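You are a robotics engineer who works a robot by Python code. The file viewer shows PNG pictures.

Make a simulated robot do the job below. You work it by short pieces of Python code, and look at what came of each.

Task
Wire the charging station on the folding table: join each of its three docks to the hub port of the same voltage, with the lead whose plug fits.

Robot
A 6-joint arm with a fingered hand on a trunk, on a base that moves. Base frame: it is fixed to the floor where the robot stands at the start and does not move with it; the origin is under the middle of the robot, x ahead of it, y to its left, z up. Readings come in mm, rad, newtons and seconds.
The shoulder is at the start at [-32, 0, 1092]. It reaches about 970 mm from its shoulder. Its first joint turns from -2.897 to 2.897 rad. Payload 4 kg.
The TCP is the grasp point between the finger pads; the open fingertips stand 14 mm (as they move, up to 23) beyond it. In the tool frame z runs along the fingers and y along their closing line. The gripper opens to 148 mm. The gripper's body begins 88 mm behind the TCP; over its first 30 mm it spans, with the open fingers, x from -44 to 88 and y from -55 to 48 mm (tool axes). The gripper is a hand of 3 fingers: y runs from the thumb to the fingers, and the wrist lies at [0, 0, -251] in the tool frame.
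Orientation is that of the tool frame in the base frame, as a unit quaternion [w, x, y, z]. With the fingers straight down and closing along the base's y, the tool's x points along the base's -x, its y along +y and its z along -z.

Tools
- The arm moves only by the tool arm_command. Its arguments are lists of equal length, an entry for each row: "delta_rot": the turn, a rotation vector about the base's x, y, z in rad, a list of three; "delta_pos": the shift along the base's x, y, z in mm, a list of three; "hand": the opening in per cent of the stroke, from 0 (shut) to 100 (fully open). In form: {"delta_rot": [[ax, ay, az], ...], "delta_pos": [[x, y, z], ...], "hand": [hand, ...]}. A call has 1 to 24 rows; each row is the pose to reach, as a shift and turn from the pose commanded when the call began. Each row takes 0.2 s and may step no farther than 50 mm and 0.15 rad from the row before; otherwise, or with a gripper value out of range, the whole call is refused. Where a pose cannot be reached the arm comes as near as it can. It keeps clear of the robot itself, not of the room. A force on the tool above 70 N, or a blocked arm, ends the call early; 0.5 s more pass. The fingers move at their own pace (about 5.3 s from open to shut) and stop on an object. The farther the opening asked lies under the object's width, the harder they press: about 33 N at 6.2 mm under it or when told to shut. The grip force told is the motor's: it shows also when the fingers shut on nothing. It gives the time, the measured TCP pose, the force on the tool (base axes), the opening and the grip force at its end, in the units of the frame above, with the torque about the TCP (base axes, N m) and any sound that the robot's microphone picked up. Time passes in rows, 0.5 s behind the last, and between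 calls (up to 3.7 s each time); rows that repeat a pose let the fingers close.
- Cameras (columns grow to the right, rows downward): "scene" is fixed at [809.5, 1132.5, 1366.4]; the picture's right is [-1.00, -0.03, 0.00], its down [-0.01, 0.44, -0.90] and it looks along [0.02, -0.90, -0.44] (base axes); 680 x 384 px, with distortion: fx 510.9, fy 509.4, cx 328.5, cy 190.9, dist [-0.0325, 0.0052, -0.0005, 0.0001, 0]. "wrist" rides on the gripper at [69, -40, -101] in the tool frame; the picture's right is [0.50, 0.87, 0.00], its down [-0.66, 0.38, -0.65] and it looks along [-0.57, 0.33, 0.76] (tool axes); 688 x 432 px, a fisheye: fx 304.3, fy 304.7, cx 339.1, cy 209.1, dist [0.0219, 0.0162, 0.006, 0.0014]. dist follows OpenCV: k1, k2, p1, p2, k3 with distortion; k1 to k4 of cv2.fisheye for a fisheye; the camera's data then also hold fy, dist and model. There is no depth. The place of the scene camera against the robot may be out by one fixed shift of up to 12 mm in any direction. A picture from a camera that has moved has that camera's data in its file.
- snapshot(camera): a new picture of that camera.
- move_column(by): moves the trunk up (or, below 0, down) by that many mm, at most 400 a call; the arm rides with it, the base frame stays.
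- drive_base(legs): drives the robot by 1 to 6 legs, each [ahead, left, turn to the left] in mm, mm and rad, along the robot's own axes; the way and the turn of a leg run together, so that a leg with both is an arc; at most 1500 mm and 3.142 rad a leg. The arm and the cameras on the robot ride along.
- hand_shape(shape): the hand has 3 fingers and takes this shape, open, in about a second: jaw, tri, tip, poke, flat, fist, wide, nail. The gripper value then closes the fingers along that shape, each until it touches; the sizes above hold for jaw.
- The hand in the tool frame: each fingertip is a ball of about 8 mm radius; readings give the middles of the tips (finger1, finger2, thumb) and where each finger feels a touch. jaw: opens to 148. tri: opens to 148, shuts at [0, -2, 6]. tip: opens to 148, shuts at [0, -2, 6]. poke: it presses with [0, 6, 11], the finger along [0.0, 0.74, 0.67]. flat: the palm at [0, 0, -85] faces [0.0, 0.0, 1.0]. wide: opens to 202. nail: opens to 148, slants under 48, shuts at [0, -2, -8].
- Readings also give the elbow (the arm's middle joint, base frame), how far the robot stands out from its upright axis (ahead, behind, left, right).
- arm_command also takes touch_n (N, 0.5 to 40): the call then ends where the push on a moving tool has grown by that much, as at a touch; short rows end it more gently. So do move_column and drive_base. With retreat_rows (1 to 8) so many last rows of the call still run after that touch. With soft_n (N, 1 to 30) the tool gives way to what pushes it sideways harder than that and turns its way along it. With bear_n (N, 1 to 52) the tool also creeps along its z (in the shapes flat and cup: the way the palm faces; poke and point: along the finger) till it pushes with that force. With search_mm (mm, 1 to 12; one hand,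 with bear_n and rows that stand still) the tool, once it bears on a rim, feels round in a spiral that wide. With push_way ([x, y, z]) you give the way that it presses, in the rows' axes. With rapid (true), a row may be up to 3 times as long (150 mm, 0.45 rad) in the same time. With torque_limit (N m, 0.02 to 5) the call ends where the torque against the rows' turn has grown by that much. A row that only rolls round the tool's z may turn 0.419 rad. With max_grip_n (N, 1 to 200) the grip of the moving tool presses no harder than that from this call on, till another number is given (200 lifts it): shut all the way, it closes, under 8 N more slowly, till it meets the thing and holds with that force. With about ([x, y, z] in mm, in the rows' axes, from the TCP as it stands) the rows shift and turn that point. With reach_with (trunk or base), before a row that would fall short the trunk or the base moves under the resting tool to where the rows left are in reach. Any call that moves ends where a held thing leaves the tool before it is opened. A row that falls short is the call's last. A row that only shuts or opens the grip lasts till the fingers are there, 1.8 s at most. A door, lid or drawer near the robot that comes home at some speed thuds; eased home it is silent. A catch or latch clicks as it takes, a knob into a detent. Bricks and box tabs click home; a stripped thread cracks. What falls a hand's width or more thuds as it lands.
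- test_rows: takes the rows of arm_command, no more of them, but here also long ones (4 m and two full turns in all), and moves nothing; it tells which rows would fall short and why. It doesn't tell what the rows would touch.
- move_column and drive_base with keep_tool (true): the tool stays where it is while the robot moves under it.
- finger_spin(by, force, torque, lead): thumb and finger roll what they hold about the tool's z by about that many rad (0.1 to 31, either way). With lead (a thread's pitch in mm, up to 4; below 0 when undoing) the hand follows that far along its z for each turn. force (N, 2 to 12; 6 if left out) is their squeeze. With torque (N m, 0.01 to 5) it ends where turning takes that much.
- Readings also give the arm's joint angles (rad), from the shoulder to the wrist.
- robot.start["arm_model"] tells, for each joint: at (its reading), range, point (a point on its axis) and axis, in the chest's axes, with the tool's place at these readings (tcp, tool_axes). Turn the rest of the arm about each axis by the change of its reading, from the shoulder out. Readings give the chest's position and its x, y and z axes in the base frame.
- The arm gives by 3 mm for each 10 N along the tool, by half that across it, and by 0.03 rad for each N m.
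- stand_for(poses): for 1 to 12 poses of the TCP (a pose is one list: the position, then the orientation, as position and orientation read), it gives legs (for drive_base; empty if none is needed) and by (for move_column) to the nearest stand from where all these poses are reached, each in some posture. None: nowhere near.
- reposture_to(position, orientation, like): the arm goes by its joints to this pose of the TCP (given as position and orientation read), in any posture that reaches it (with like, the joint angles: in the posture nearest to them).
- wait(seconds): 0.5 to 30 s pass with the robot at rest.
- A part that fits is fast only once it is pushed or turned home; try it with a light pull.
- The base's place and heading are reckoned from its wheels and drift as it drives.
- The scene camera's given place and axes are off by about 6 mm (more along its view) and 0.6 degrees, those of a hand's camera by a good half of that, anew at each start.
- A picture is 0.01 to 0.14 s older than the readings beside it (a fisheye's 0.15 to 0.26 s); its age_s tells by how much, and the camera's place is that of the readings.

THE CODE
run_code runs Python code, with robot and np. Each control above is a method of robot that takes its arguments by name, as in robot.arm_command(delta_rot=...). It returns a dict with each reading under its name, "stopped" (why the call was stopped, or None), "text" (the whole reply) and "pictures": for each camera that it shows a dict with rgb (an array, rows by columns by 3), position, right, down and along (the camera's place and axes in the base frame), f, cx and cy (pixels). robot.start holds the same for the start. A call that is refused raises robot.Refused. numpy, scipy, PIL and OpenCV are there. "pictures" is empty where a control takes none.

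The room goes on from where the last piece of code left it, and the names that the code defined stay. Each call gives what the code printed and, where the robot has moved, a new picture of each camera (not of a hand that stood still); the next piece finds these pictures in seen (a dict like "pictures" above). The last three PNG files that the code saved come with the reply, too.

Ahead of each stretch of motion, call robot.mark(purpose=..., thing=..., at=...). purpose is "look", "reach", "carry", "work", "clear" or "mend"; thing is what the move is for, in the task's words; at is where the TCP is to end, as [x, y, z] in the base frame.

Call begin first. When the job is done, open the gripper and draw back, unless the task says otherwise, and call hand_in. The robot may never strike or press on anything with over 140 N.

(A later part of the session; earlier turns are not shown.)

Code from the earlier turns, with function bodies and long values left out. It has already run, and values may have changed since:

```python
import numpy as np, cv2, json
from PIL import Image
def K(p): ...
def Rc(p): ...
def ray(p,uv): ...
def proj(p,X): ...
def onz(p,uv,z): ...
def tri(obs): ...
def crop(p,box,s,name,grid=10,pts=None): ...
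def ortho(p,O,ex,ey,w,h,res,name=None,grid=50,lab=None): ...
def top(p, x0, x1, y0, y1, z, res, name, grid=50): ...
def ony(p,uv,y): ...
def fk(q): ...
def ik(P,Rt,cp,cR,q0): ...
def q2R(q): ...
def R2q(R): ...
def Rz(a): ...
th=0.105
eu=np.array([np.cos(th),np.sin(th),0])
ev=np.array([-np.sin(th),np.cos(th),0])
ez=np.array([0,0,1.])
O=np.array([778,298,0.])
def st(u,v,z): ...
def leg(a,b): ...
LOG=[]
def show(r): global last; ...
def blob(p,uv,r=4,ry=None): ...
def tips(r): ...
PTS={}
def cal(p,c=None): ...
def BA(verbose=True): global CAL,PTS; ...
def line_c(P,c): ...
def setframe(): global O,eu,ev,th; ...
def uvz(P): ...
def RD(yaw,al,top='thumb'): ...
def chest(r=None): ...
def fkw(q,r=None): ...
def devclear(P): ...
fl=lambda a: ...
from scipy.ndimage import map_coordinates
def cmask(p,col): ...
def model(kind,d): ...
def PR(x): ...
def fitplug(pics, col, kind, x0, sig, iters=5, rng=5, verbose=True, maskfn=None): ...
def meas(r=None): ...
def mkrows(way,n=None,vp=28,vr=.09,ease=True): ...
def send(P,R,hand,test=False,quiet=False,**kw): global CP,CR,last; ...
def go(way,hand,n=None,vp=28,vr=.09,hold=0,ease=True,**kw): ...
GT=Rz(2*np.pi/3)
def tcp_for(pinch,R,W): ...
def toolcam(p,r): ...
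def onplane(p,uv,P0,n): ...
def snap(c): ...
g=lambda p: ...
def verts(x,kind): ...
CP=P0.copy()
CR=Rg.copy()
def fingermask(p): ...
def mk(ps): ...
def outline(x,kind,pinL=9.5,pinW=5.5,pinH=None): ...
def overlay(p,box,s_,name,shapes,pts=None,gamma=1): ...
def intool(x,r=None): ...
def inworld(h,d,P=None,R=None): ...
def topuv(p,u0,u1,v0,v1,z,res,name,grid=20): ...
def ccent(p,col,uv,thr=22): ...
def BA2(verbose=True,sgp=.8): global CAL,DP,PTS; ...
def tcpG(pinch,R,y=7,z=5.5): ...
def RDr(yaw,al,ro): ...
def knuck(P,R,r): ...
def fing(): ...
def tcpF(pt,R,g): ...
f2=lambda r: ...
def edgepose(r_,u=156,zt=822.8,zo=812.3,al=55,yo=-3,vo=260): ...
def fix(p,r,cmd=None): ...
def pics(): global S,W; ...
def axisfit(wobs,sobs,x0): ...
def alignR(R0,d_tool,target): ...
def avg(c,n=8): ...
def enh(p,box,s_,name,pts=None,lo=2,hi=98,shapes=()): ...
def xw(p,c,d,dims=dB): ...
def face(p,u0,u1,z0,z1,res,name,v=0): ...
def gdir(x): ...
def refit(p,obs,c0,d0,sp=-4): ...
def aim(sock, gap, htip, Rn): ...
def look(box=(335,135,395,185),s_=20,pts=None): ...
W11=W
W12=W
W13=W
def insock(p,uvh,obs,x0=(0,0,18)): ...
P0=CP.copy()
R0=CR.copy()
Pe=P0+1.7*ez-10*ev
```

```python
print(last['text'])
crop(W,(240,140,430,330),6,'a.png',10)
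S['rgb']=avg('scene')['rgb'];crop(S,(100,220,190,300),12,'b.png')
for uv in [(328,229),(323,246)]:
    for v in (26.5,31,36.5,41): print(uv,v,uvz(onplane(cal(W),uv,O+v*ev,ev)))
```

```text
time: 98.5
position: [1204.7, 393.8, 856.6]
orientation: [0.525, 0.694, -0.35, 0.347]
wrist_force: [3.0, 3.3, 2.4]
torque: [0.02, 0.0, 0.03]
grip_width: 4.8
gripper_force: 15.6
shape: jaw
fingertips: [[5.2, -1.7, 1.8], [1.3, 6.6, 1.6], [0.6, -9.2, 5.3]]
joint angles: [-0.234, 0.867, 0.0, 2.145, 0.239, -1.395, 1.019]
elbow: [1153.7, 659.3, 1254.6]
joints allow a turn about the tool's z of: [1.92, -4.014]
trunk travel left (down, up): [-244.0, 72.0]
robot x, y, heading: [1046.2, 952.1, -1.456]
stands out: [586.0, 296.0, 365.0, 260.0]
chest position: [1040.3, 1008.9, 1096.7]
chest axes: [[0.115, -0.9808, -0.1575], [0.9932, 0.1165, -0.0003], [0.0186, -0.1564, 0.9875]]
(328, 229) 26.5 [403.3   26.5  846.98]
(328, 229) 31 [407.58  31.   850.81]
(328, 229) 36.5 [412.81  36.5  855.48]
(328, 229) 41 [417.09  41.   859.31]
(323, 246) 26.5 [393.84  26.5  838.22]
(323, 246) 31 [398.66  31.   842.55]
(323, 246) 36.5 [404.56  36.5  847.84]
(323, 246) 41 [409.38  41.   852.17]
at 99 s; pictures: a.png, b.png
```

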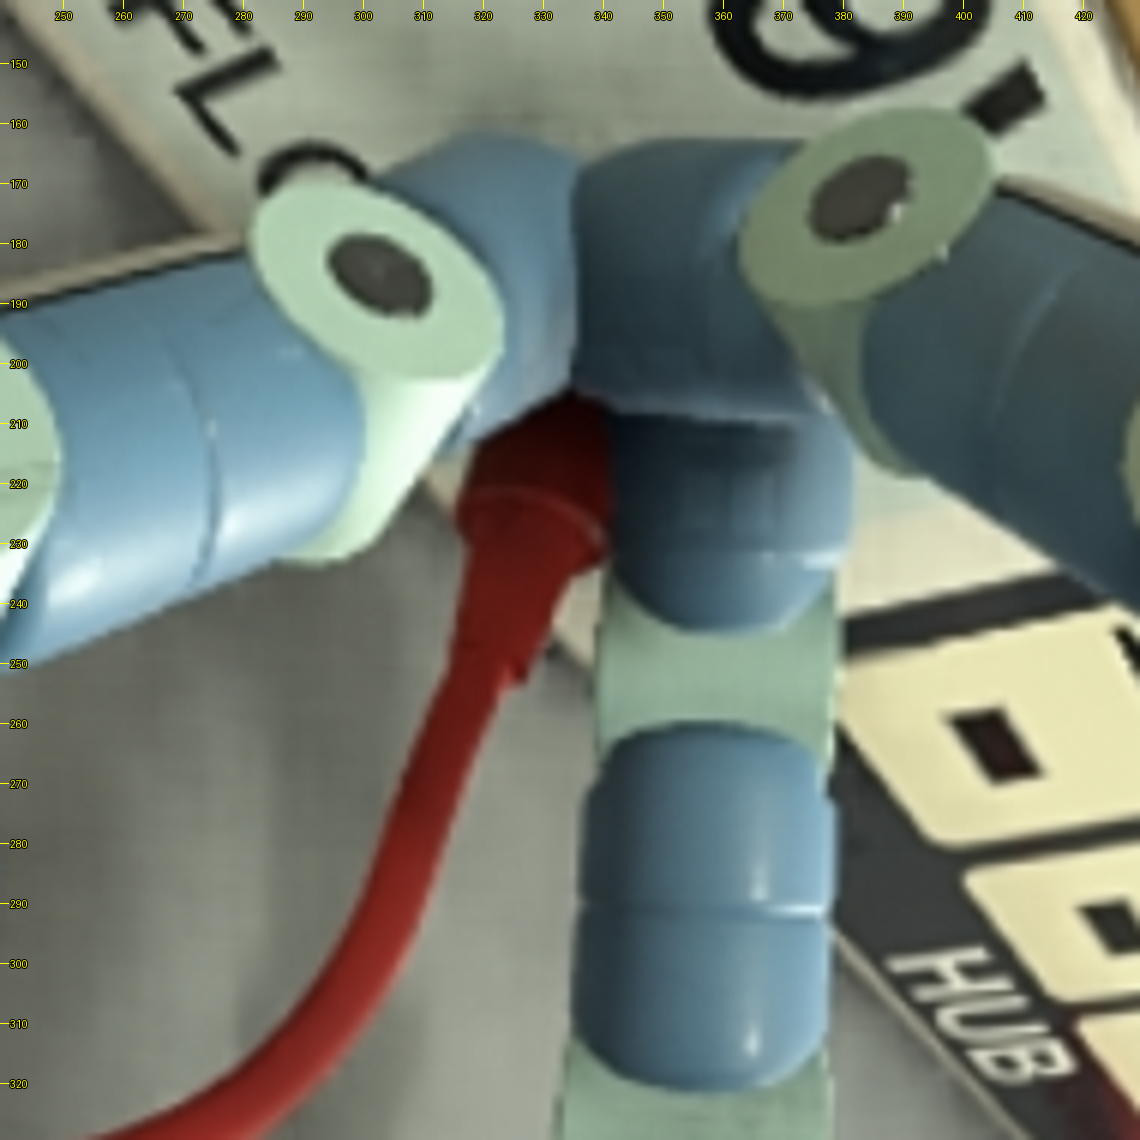

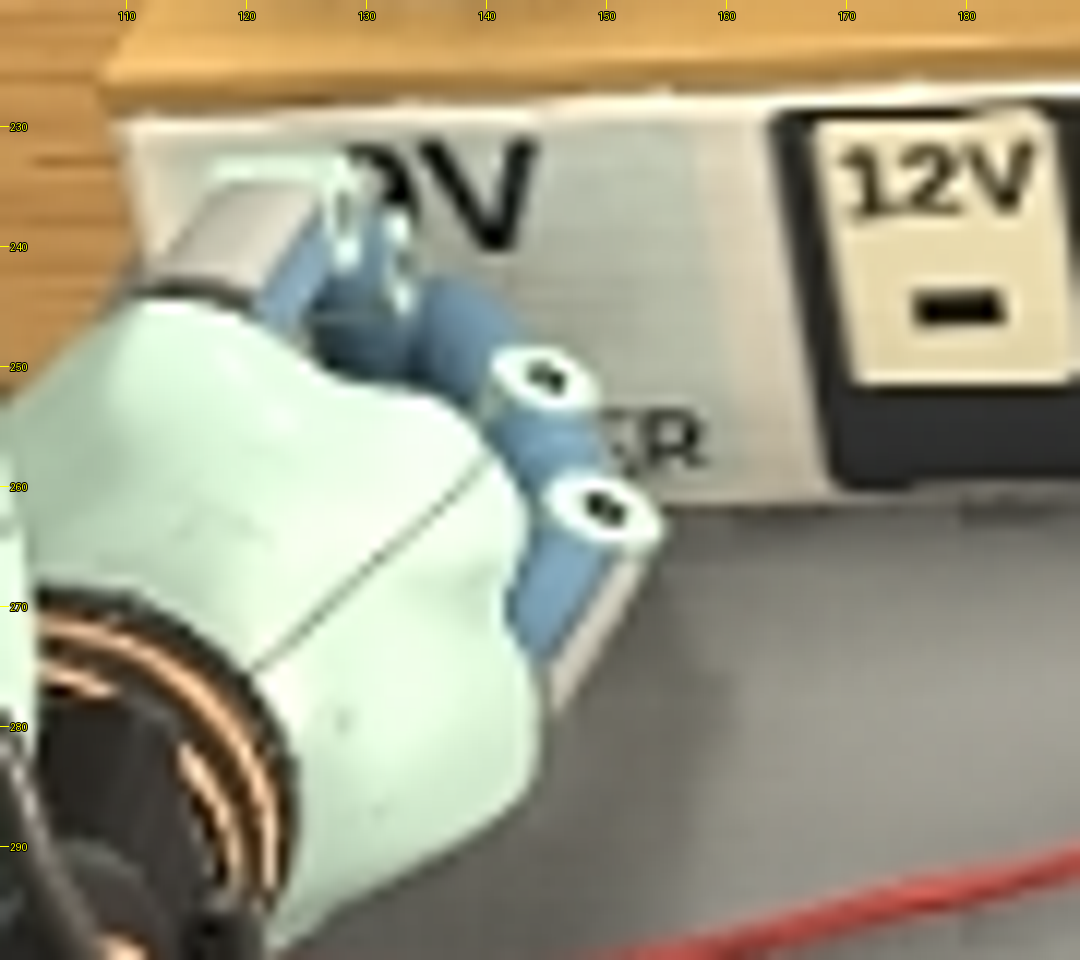

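```python
R78=RD(th+1.5*np.pi,78,'f1')
Pa=st(411,21,864);Pb=st(408,30,870)
robot.mark(purpose='mend',thing='red lead round plug in the 9V flosser dock',at=fl(Pb))
P,R=mkrows([(Pa,R78),(Pb,R78)],n=7)
r=send(P,R,[0,0,0,22,22,22,22],max_grip_n=8)
fing();look((300,150,380,230),14)
S['rgb']=avg('scene')['rgb'];crop(S,(100,220,190,300),12,'c.png')
```

```text
time: 100.2
position: [1201.8, 404.0, 870.2]
wrist_force: [0.0, 0.2, -0.4]
torque: [0.04, 0.02, -0.01]
grip_width: 21.8
gripper_force: 0.0
fingertips: [[15.8, 10.6, 5.8], [-17.2, 8.4, 6.5], [0.0, -19.1, 6.3]]
joint angles: [-0.239, 0.826, 0.0, 2.199, 0.246, -1.401, 1.019]
joints allow a turn about the tool's z of: [1.92, -4.014]
robot x, y, heading: [1046.1, 952.1, -1.456]
err [ 0.7  -0.11  0.2 ] [ 0.21 -0.08 -0.01] F(uvz) [ 0.02  0.2  -0.4 ]
tips uvz [[407.4, 20.1, 887.5], [392.8, 25.7, 858.3], [425.2, 25.7, 859.6]] pair 32.4 G [[1.3, -19.0, 5.8], [15.9, 10.7, 6.5], [-16.5, 9.5, 6.3]]
at 100 s; pictures: scene, wrist, a.png, b.png, c.png
```

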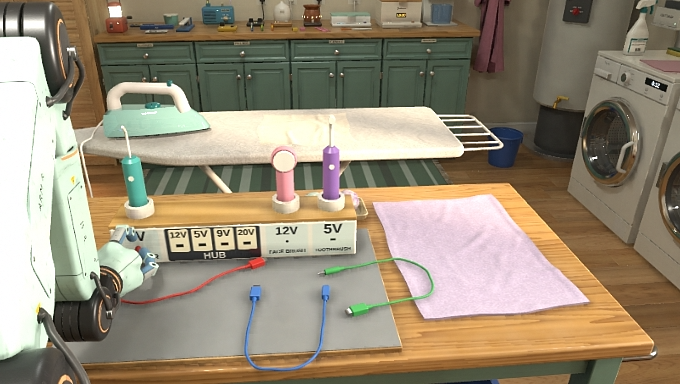

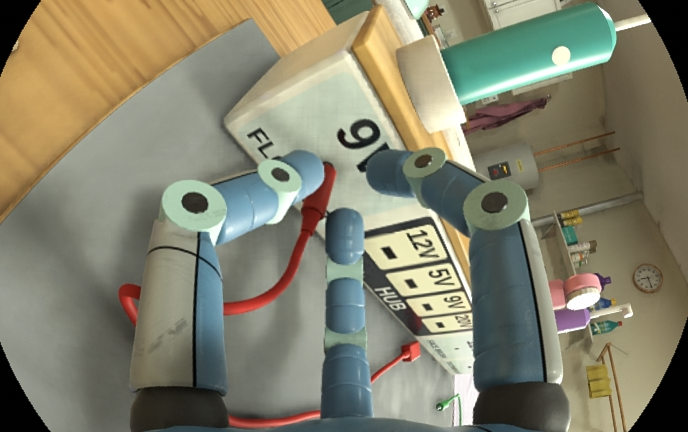

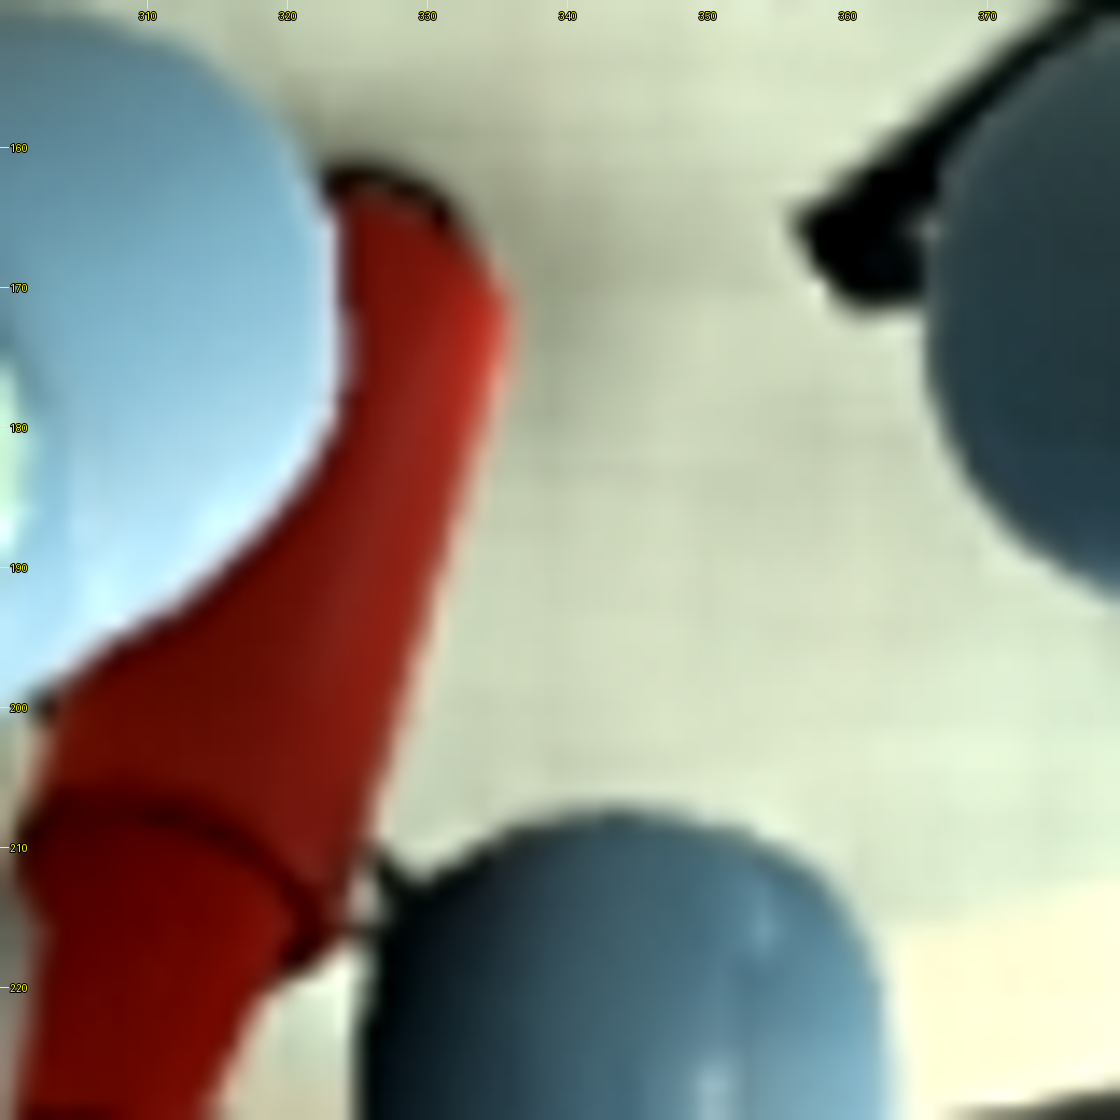

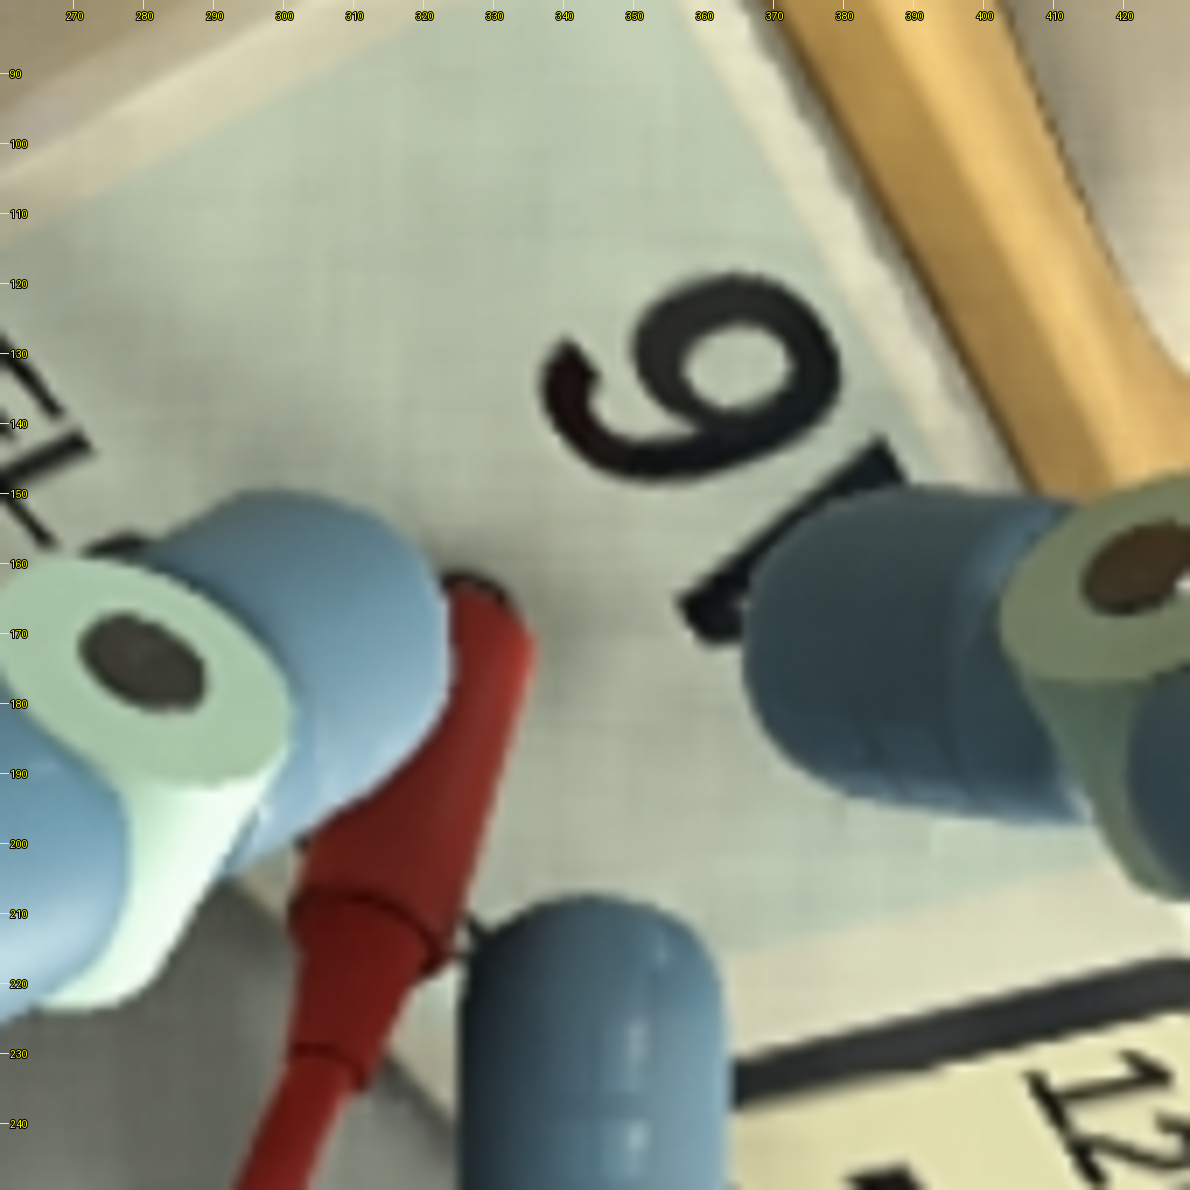

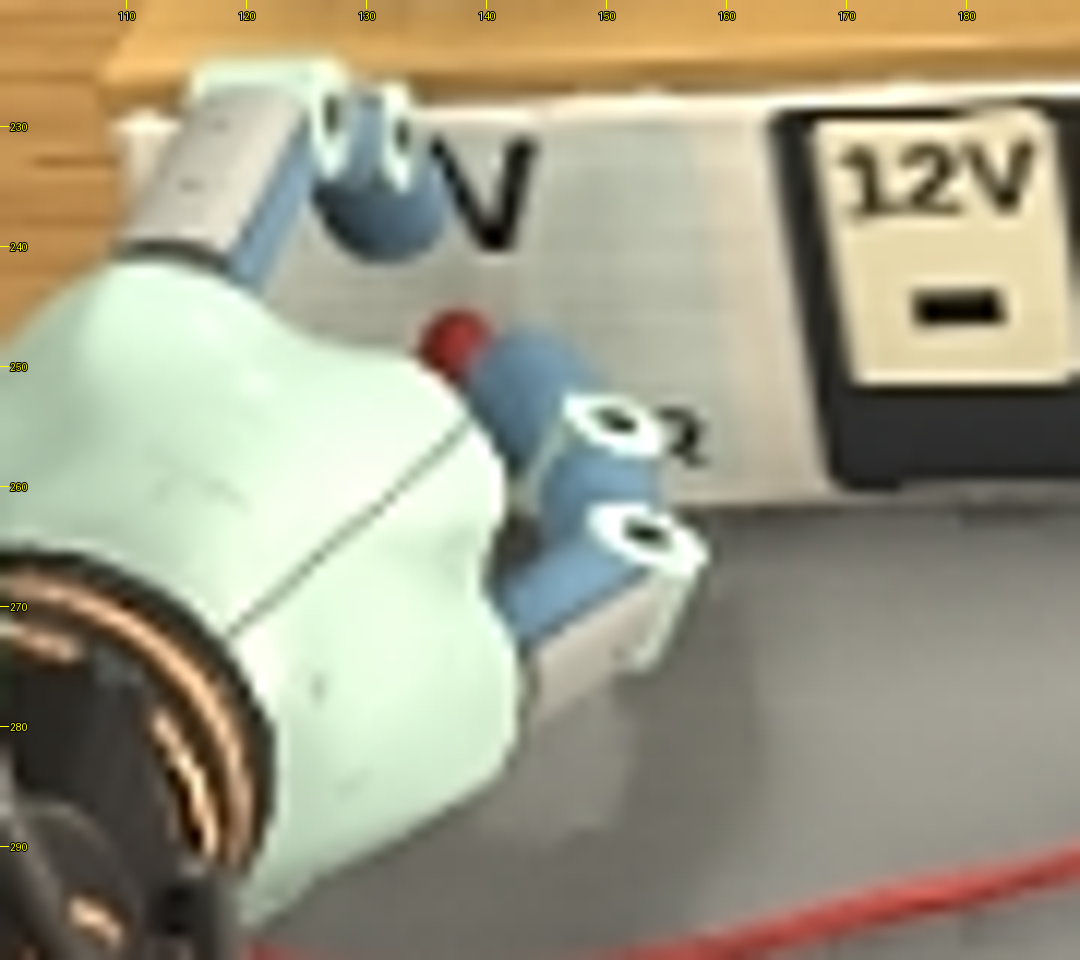

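```python
sk,D,cd=insock(W,(326,166.5),[(-13.25,(312,214)),(-23.25,(306.3,233))])
print(proj(cal(W),[PTS['d9']]))
x0=np.r_[sk-cd*D,np.arctan2(D[1],D[0]),-np.arcsin(D[2]),0,26.5,10.6,10.6]
overlay(W,(285,150,355,250),12,'a.png',outline(x0,'cyl')+[sk+3.2*(np.outer(np.cos(np.linspace(0,6.28,20)),eu)+np.outer(np.sin(np.linspace(0,6.28,20)),ez))])
for l in LOG[-9:]: print(l['time'],uvz(np.array(l['position'])).round(1),(np.array([eu,ev,ez])@l['wrist_force']).round(1),l['gripper_force'],l['grip_width'],l['stopped'],l.get('sound'))
```

```text
sock [408.12   0.   852.62] yaw,pitch(up) [ 1.64 -0.07] centre dist 18.6 [-0.3  0.5  0.2 -0.5  0.5] centre [407.59  18.59 852.64]
[[327.81 166.95]]
84.9 [410.   32.1 862.4] [0.2 0.4 1.1] 0.9 11.9 None None
86.6 [409.3  37.6 861.8] [-0.3  0.3 -0.2] 4.7 8.3 None None
87.8 [408.6  28.1 860.7] [0.5 0.3 0.1] 5.5 8.2 None None
89.7 [407.7  22.7 860.4] [ 0.2 -1.   3. ] 9.4 6.9 stopped in row 7: the force on the tool changed by as much as was asked; the commanded pose now lies on the row's line, as far along as the tool got None
91.3 [407.5  33.6 851.3] [ 0.1 -1.2  1.4] 0.0 22.4 None None
93.8 [408.2  32.9 853.1] [-0.5  0.4  0.5] 5.2 6.1 None None
96.1 [408.6  28.3 853.5] [-0.2  5.2  1.8] 12.1 6.8 stopped in row 8: the force on the tool changed by as much as was asked; the commanded pose now lies on the row's line, as far along as the tool got None
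98.5 [410.4  19.3 856.6] [3.4 2.9 2.4] 15.6 4.8 None None
100.2 [408.7  29.8 870.2] [ 0.   0.2 -0.4] 0.0 21.8 None None
at 100 s; pictures: a.png
```

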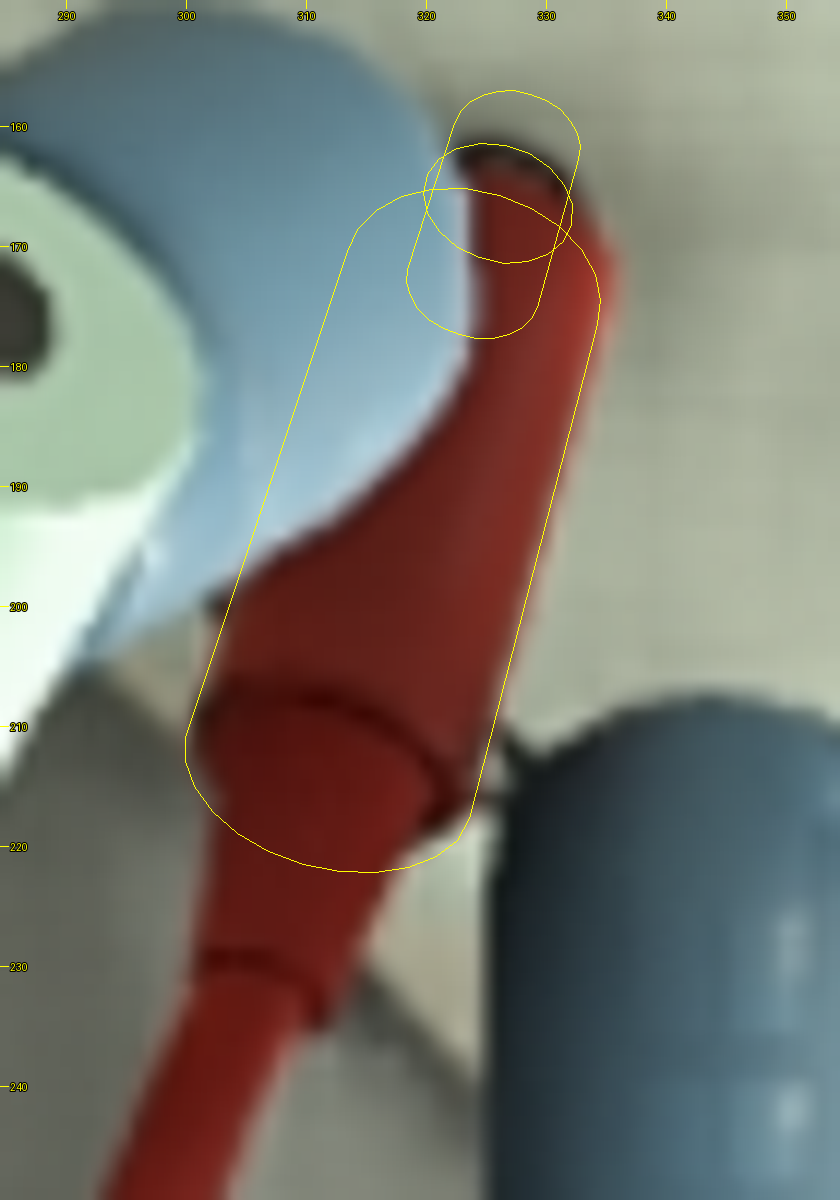

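```python
R80=RD(th+1.5*np.pi,80,'f1')
Pg=tcpF(st(407.3,36,852.6),R80,[0,0,5])
robot.mark(purpose='reach',thing='red lead round plug in the 9V flosser dock',at=fl(Pg))
P,R=mkrows([(Pg,R80)],n=4)
P=np.vstack([P,P[-1:],P[-1:]]);R=np.concatenate([R,R[-1:],R[-1:]])
r=send(P,R,[22,22,22,18,0,0],max_grip_n=7)
fing();print(uvz(meas()[0]));look()
```

```text
time: 102.9
position: [1199.3, 416.1, 854.1]
wrist_force: [-0.7, 0.6, 1.3]
mean force: [0.43, 1.28, 0.41]
torque: [0.02, 0.01, -0.05]
grip_width: 0.2
gripper_force: 5.5
fingertips: [[7.1, 5.0, 5.8], [-8.5, 5.0, 6.7], [0.0, -8.9, 7.6]]
touch: [[3.2, 2.1, 8.9], [-3.4, 3.0, 6.9], [-1.2, -3.8, 7.1]]
joint angles: [-0.244, 0.901, 0.0, 2.197, 0.25, -1.51, 1.035]
joints allow a turn about the tool's z of: [1.92, -4.014]
robot x, y, heading: [1046.1, 952.1, -1.456]
err [0.13 1.22 0.63] [ 0.03  0.12 -0.13] F(uvz) [-0.63  0.68  1.3 ]
tips uvz [[406.8, 34.9, 861.6], [399.0, 36.4, 848.2], [415.2, 35.4, 848.4]] pair 16.3 G [[0.8, -8.6, 5.8], [8.6, 4.9, 6.7], [-7.7, 4.4, 7.6]]
touch [[407.3, 32.7, 856.3], [403.2, 35.6, 851.5], [410.2, 35.6, 850.0]]
[407.57  42.12 854.1 ]
at 103 s; pictures: scene, wrist, a.png, b.png
```

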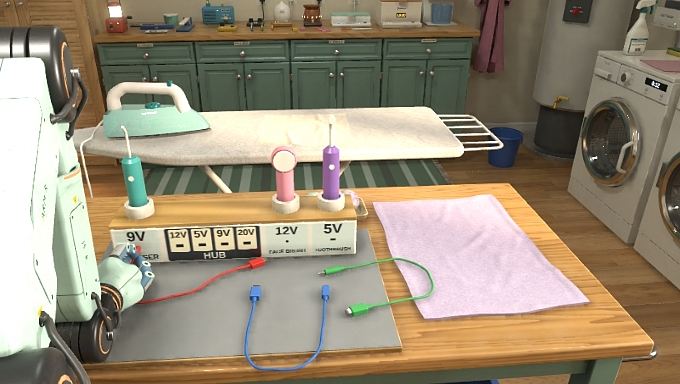

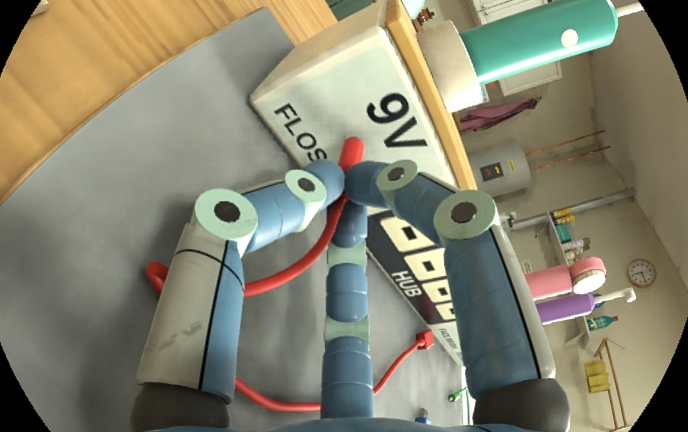

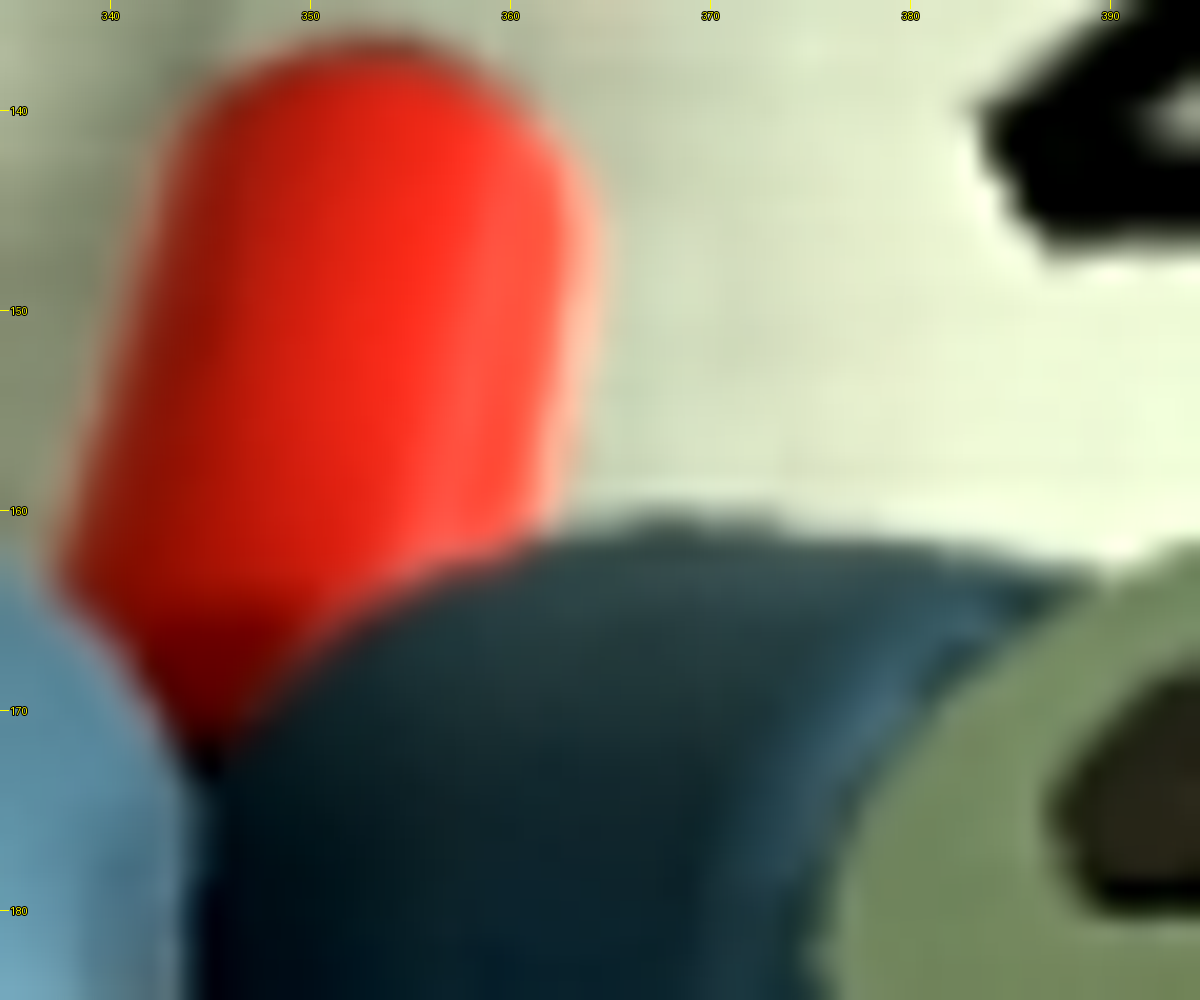

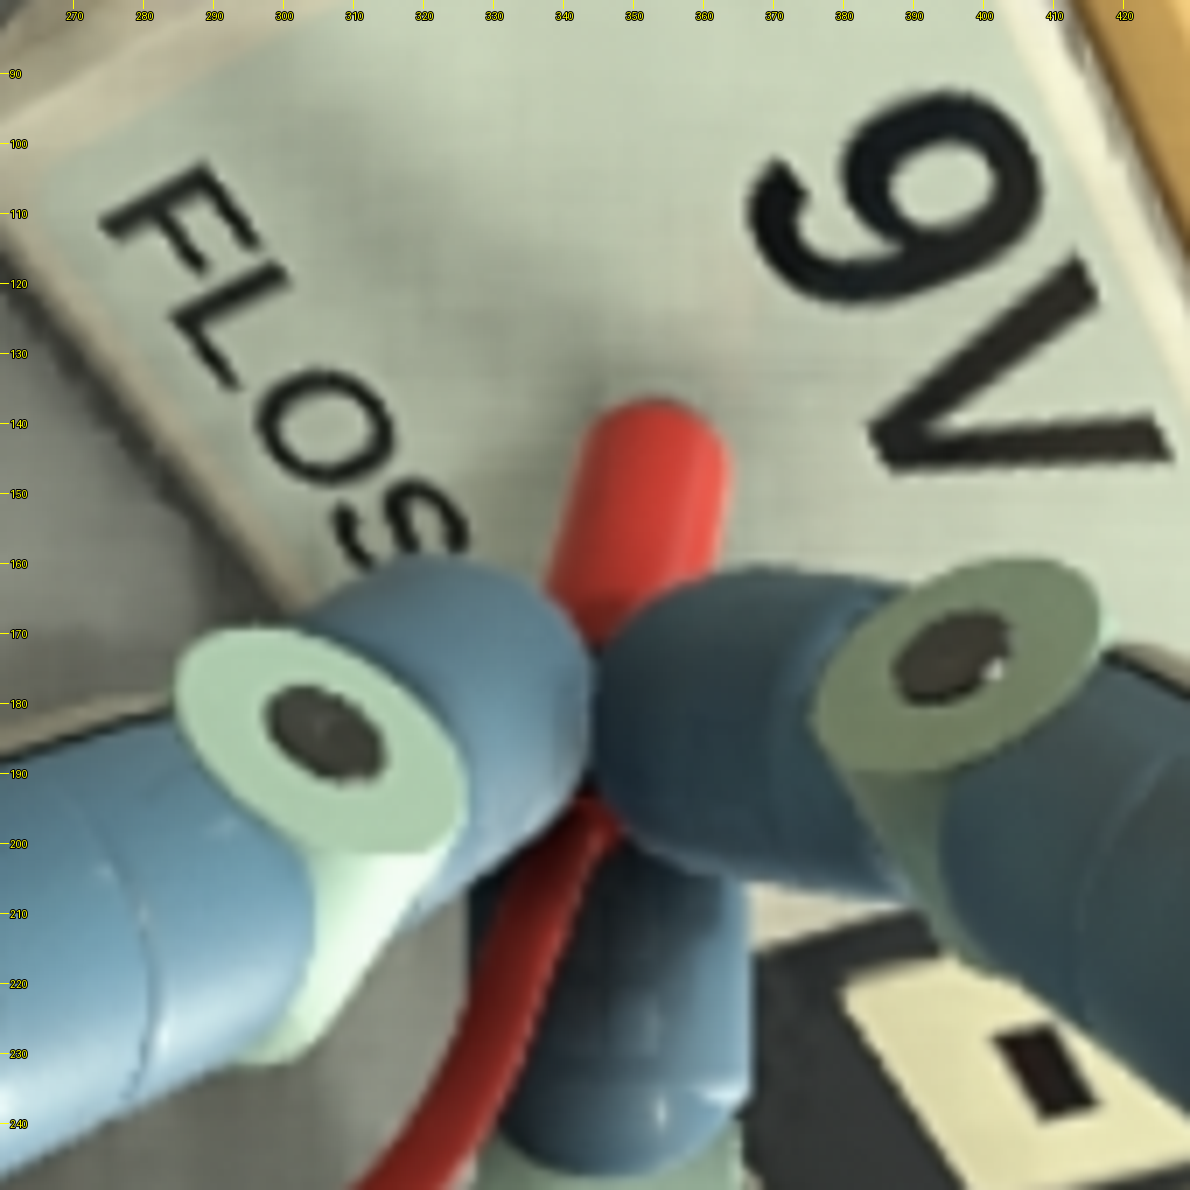

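```python
robot.mark(purpose='work',thing='red lead round plug into the 9V flosser dock',at=fl(Pg-5*ev))
P=np.array([CP-1.5*ev,CP-3*ev]+[CP-4*ev]*3);R=np.array([CR]*5)
r=send(P,R,0,bear_n=8,push_way=fl(-ev))
fing();print(uvz(meas()[0]));look((330,125,390,175))
```

```text
time: 104.1
position: [1199.4, 413.6, 852.6]
wrist_force: [-1.0, 8.6, 1.8]
mean force: [-0.79, 7.96, 1.15]
torque: [-0.03, -0.01, -0.06]
grip_width: 0.4
gripper_force: 6.7
fingertips: [[7.4, 4.0, 5.3], [-8.5, 5.0, 6.7], [0.5, -8.5, 5.7]]
touch: [[3.9, 1.6, 9.4], [-2.7, 0.9, 6.8], [-0.9, -3.9, 7.0]]
joint angles: [-0.243, 0.899, 0.0, 2.192, 0.25, -1.503, 1.033]
joints allow a turn about the tool's z of: [1.92, -4.014]
robot x, y, heading: [1046.1, 952.1, -1.456]
err [-0.22  2.69 -0.87] [ 0.13  0.23 -0.15] F(uvz) [-0.02  8.66  1.8 ]
tips uvz [[407.6, 32.9, 859.9], [398.8, 33.9, 846.7], [415.0, 34.7, 847.8]] pair 16.3 G [[-0.2, -8.4, 5.3], [8.6, 4.9, 6.7], [-7.6, 3.8, 5.7]]
touch [[407.9, 29.6, 855.1], [405.2, 33.3, 849.6], [410.3, 33.2, 848.7]]
[407.38  39.62 852.6 ]
at 104 s; pictures: scene, wrist, a.png, b.png
```

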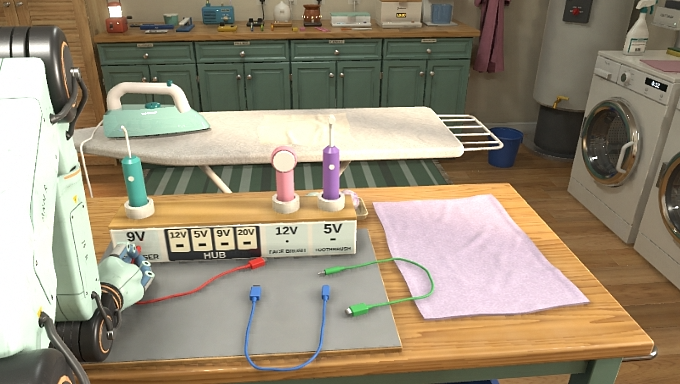

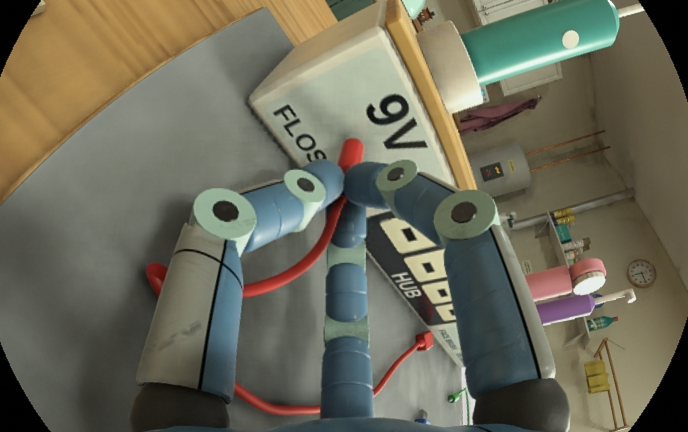

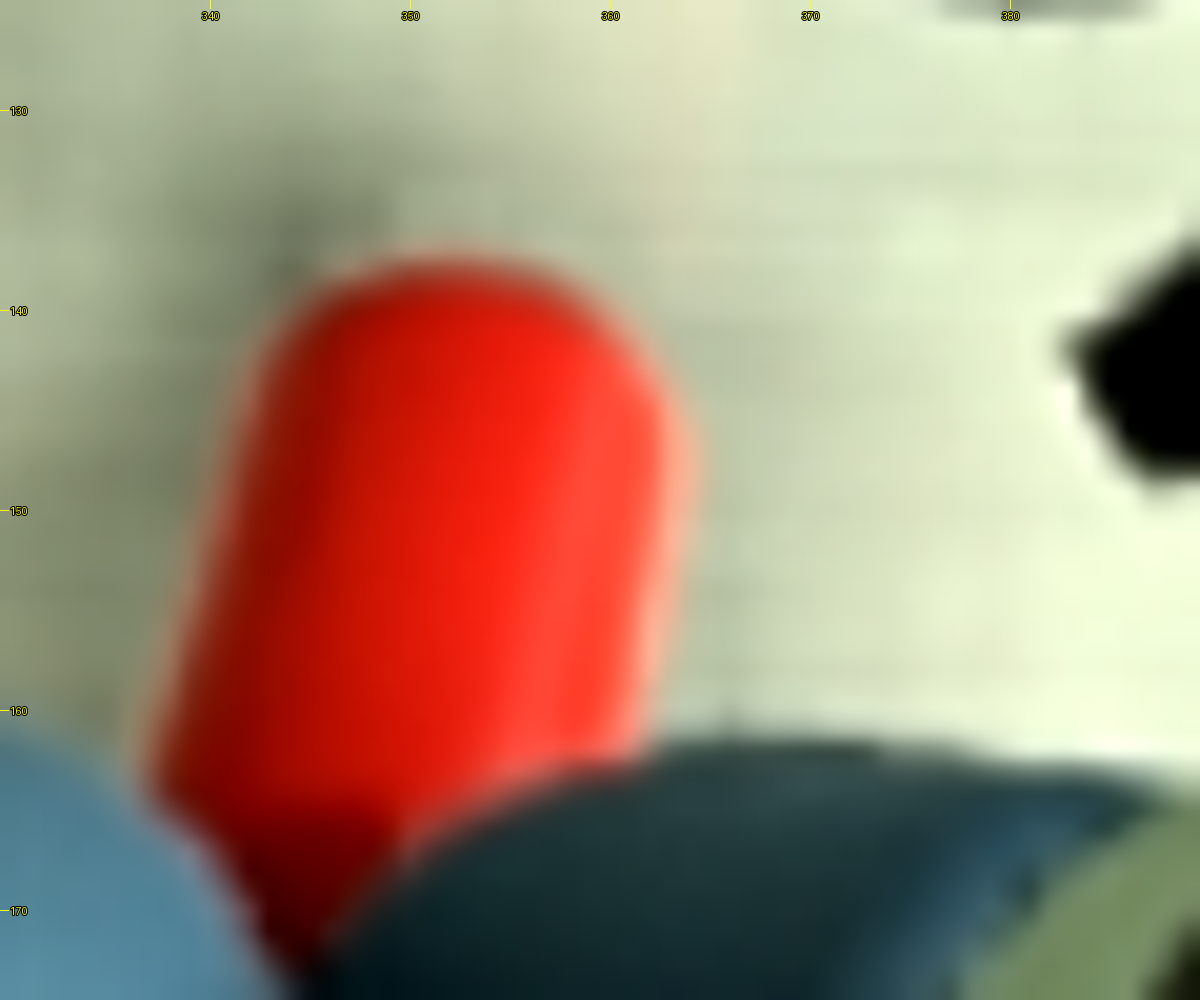

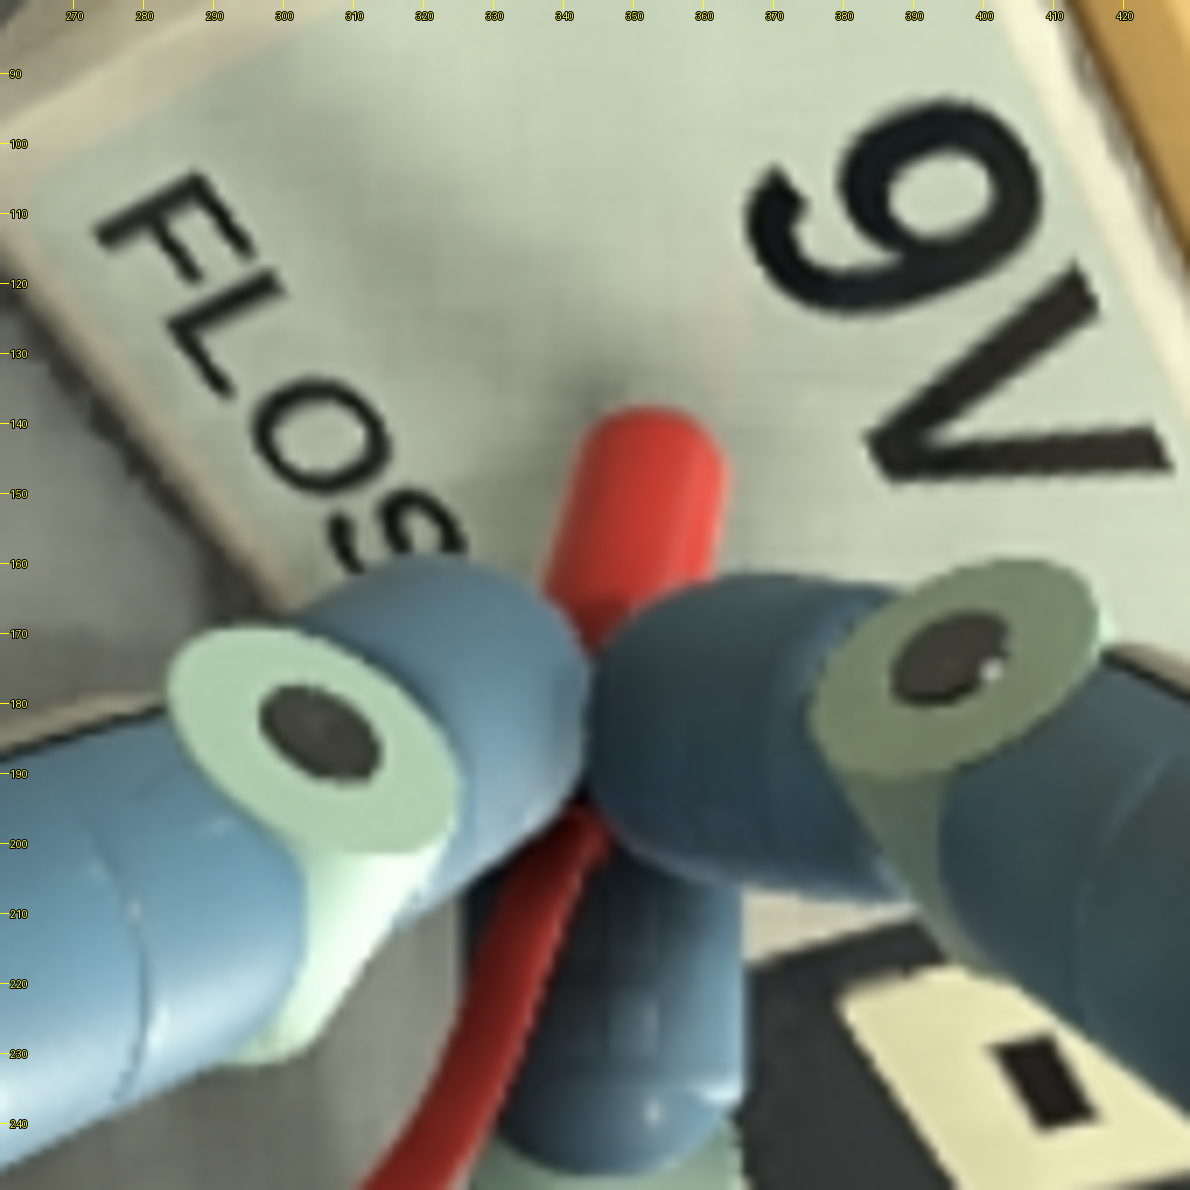

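```python
def gapm(p,sk,col,rad_=5.3):
    c=cal(p);d=sk-c['position'];n=-d@ev;t=d+n*ev;tn=np.linalg.norm(t)/n;t/=np.linalg.norm(t)
    ss=np.arange(-6,9,.05);q=proj(c,sk+ss[:,None]*t);v=map_coordinates(cmask(p,col),[q[:,1],q[:,0]],order=1)
    e=ss[np.argmax(v<(v[:60].mean()+v[-20:].mean())/2)];print('tan',tn.round(2),'edge',e.round(2),'gap',((rad_-e)/tn).round(1))
gapm(W,PTS['d9'],'r' if False else 'red');gapm(W,sk,'red')
print(uvz(PTS['d9']))
face(W,385,435,830,890,.06,'a.png')
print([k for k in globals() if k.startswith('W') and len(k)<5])
```

```text
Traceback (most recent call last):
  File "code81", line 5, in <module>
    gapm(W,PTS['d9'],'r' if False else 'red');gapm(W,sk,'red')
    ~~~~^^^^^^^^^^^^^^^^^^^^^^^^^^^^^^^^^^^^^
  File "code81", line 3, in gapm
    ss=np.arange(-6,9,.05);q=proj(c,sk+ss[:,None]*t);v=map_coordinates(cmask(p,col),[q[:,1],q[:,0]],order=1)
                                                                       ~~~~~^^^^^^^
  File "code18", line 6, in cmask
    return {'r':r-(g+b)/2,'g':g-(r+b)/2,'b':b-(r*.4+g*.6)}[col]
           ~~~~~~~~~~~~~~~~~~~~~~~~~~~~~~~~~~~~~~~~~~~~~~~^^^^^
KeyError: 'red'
at 104 s; pictures: none, as the robot has not moved
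```

```python
gapm(W,PTS['d9'],'r');gapm(W,sk,'r')
print(uvz(PTS['d9']))
face(W,385,435,830,890,.06,'a.png')
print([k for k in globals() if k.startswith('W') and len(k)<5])
```

```text
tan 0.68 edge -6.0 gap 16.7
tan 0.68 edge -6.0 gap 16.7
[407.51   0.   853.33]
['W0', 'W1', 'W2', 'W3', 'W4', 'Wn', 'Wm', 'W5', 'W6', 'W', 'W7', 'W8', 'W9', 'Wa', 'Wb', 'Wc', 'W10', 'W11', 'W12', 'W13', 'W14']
at 104 s; pictures: a.png
```

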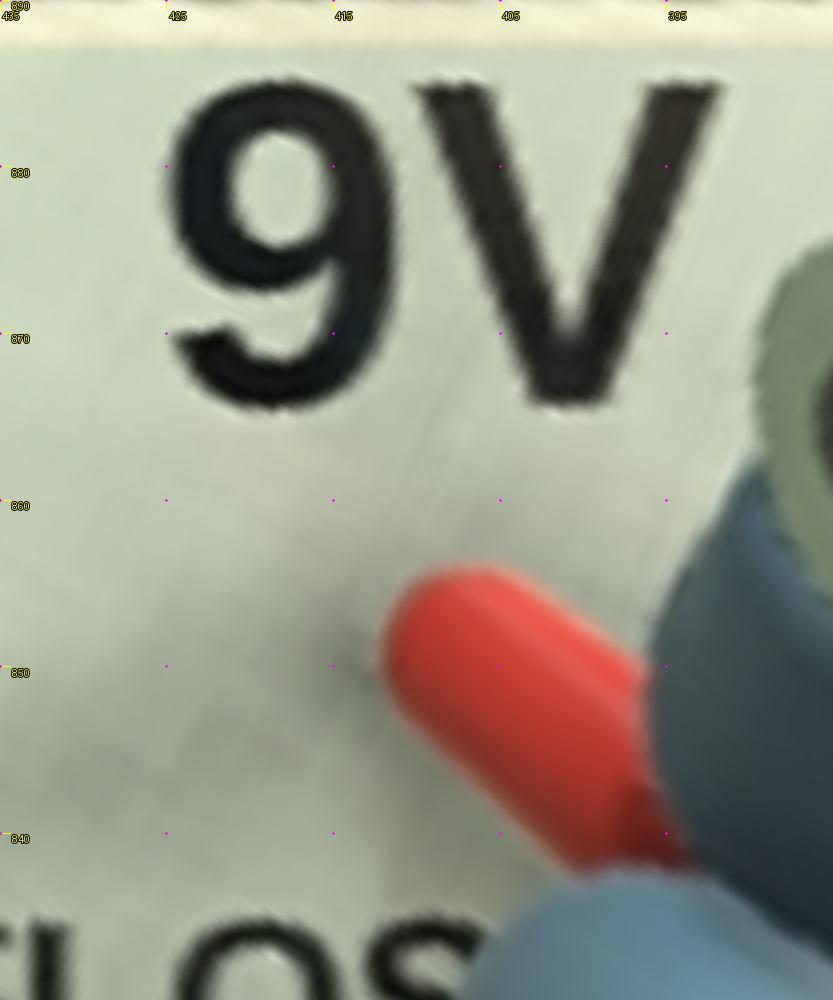

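```python
ims=[]
for p in (W11,W12,W13,W):
    face(p,392,428,838,888,.1,'t.png');ims.append(np.array(Image.open('t.png')))
Image.fromarray(np.hstack(ims)).save('a.png')
```

```text
at 104 s; pictures: t.png, a.png
```

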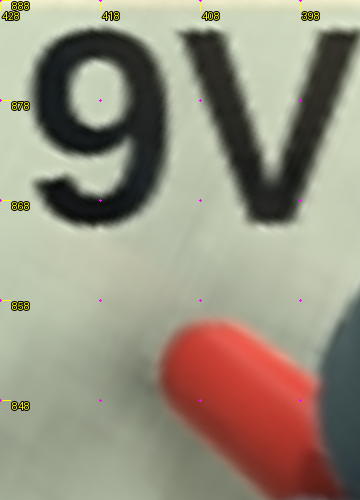

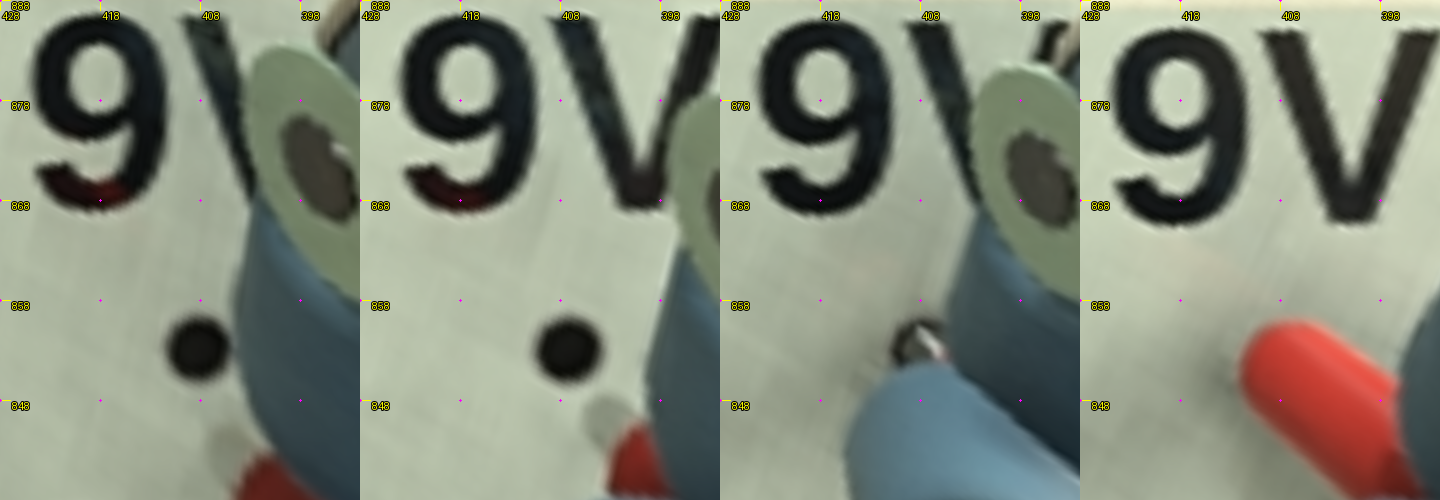

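```python
W15=W
P=np.array([CP-3.5*ev+.6*ez]*2+[CP-5*ev+.8*ez]*4);R=np.array([CR]*6)
r=send(P,R,0,bear_n=15,push_way=fl(-ev))
fing();print(uvz(meas()[0]));look((330,125,390,175))
def cmpf(ps,u0,u1,z0=838,z1=888,res=.1):
    ims=[]
    for p in ps:
        face(p,u0,u1,z0,z1,res,'a.png');ims.append(np.array(Image.open('a.png')))
    Image.fromarray(np.hstack(ims)).save('a.png')
cmpf((W11,W15,W),392,428)
```

```text
time: 105.5
position: [1200.1, 409.3, 854.7]
wrist_force: [-0.8, 15.1, 1.8]
mean force: [-0.99, 14.5, 1.87]
torque: [-0.05, -0.01, 0.0]
grip_width: 0.7
gripper_force: 6.9
fingertips: [[5.7, 3.3, 5.4], [-8.5, 5.0, 6.7], [0.2, -9.8, 5.5]]
touch: [[2.3, 1.8, 10.2], [-3.6, 1.2, 7.0], [-0.1, -3.9, 7.4]]
joint angles: [-0.239, 0.897, 0.0, 2.182, 0.244, -1.491, 1.03]
joints allow a turn about the tool's z of: [1.92, -4.014]
robot x, y, heading: [1046.1, 952.1, -1.456]
heard: snap
err [0.13 0.67 1.3 ] [-0.   -0.06  0.18] F(uvz) [ 0.92 15.09  1.8 ]
tips uvz [[407.6, 28.8, 860.2], [399.0, 29.5, 848.8], [416.2, 30.7, 849.1]] pair 17.2 G [[0.0, -6.6, 5.4], [8.6, 4.9, 6.7], [-8.6, 4.7, 5.5]]
touch [[407.2, 24.7, 855.8], [404.7, 28.8, 851.0], [410.9, 28.3, 851.4]]
[407.59  35.27 854.7 ]
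at 106 s; pictures: scene, wrist, b.png, a.png
```

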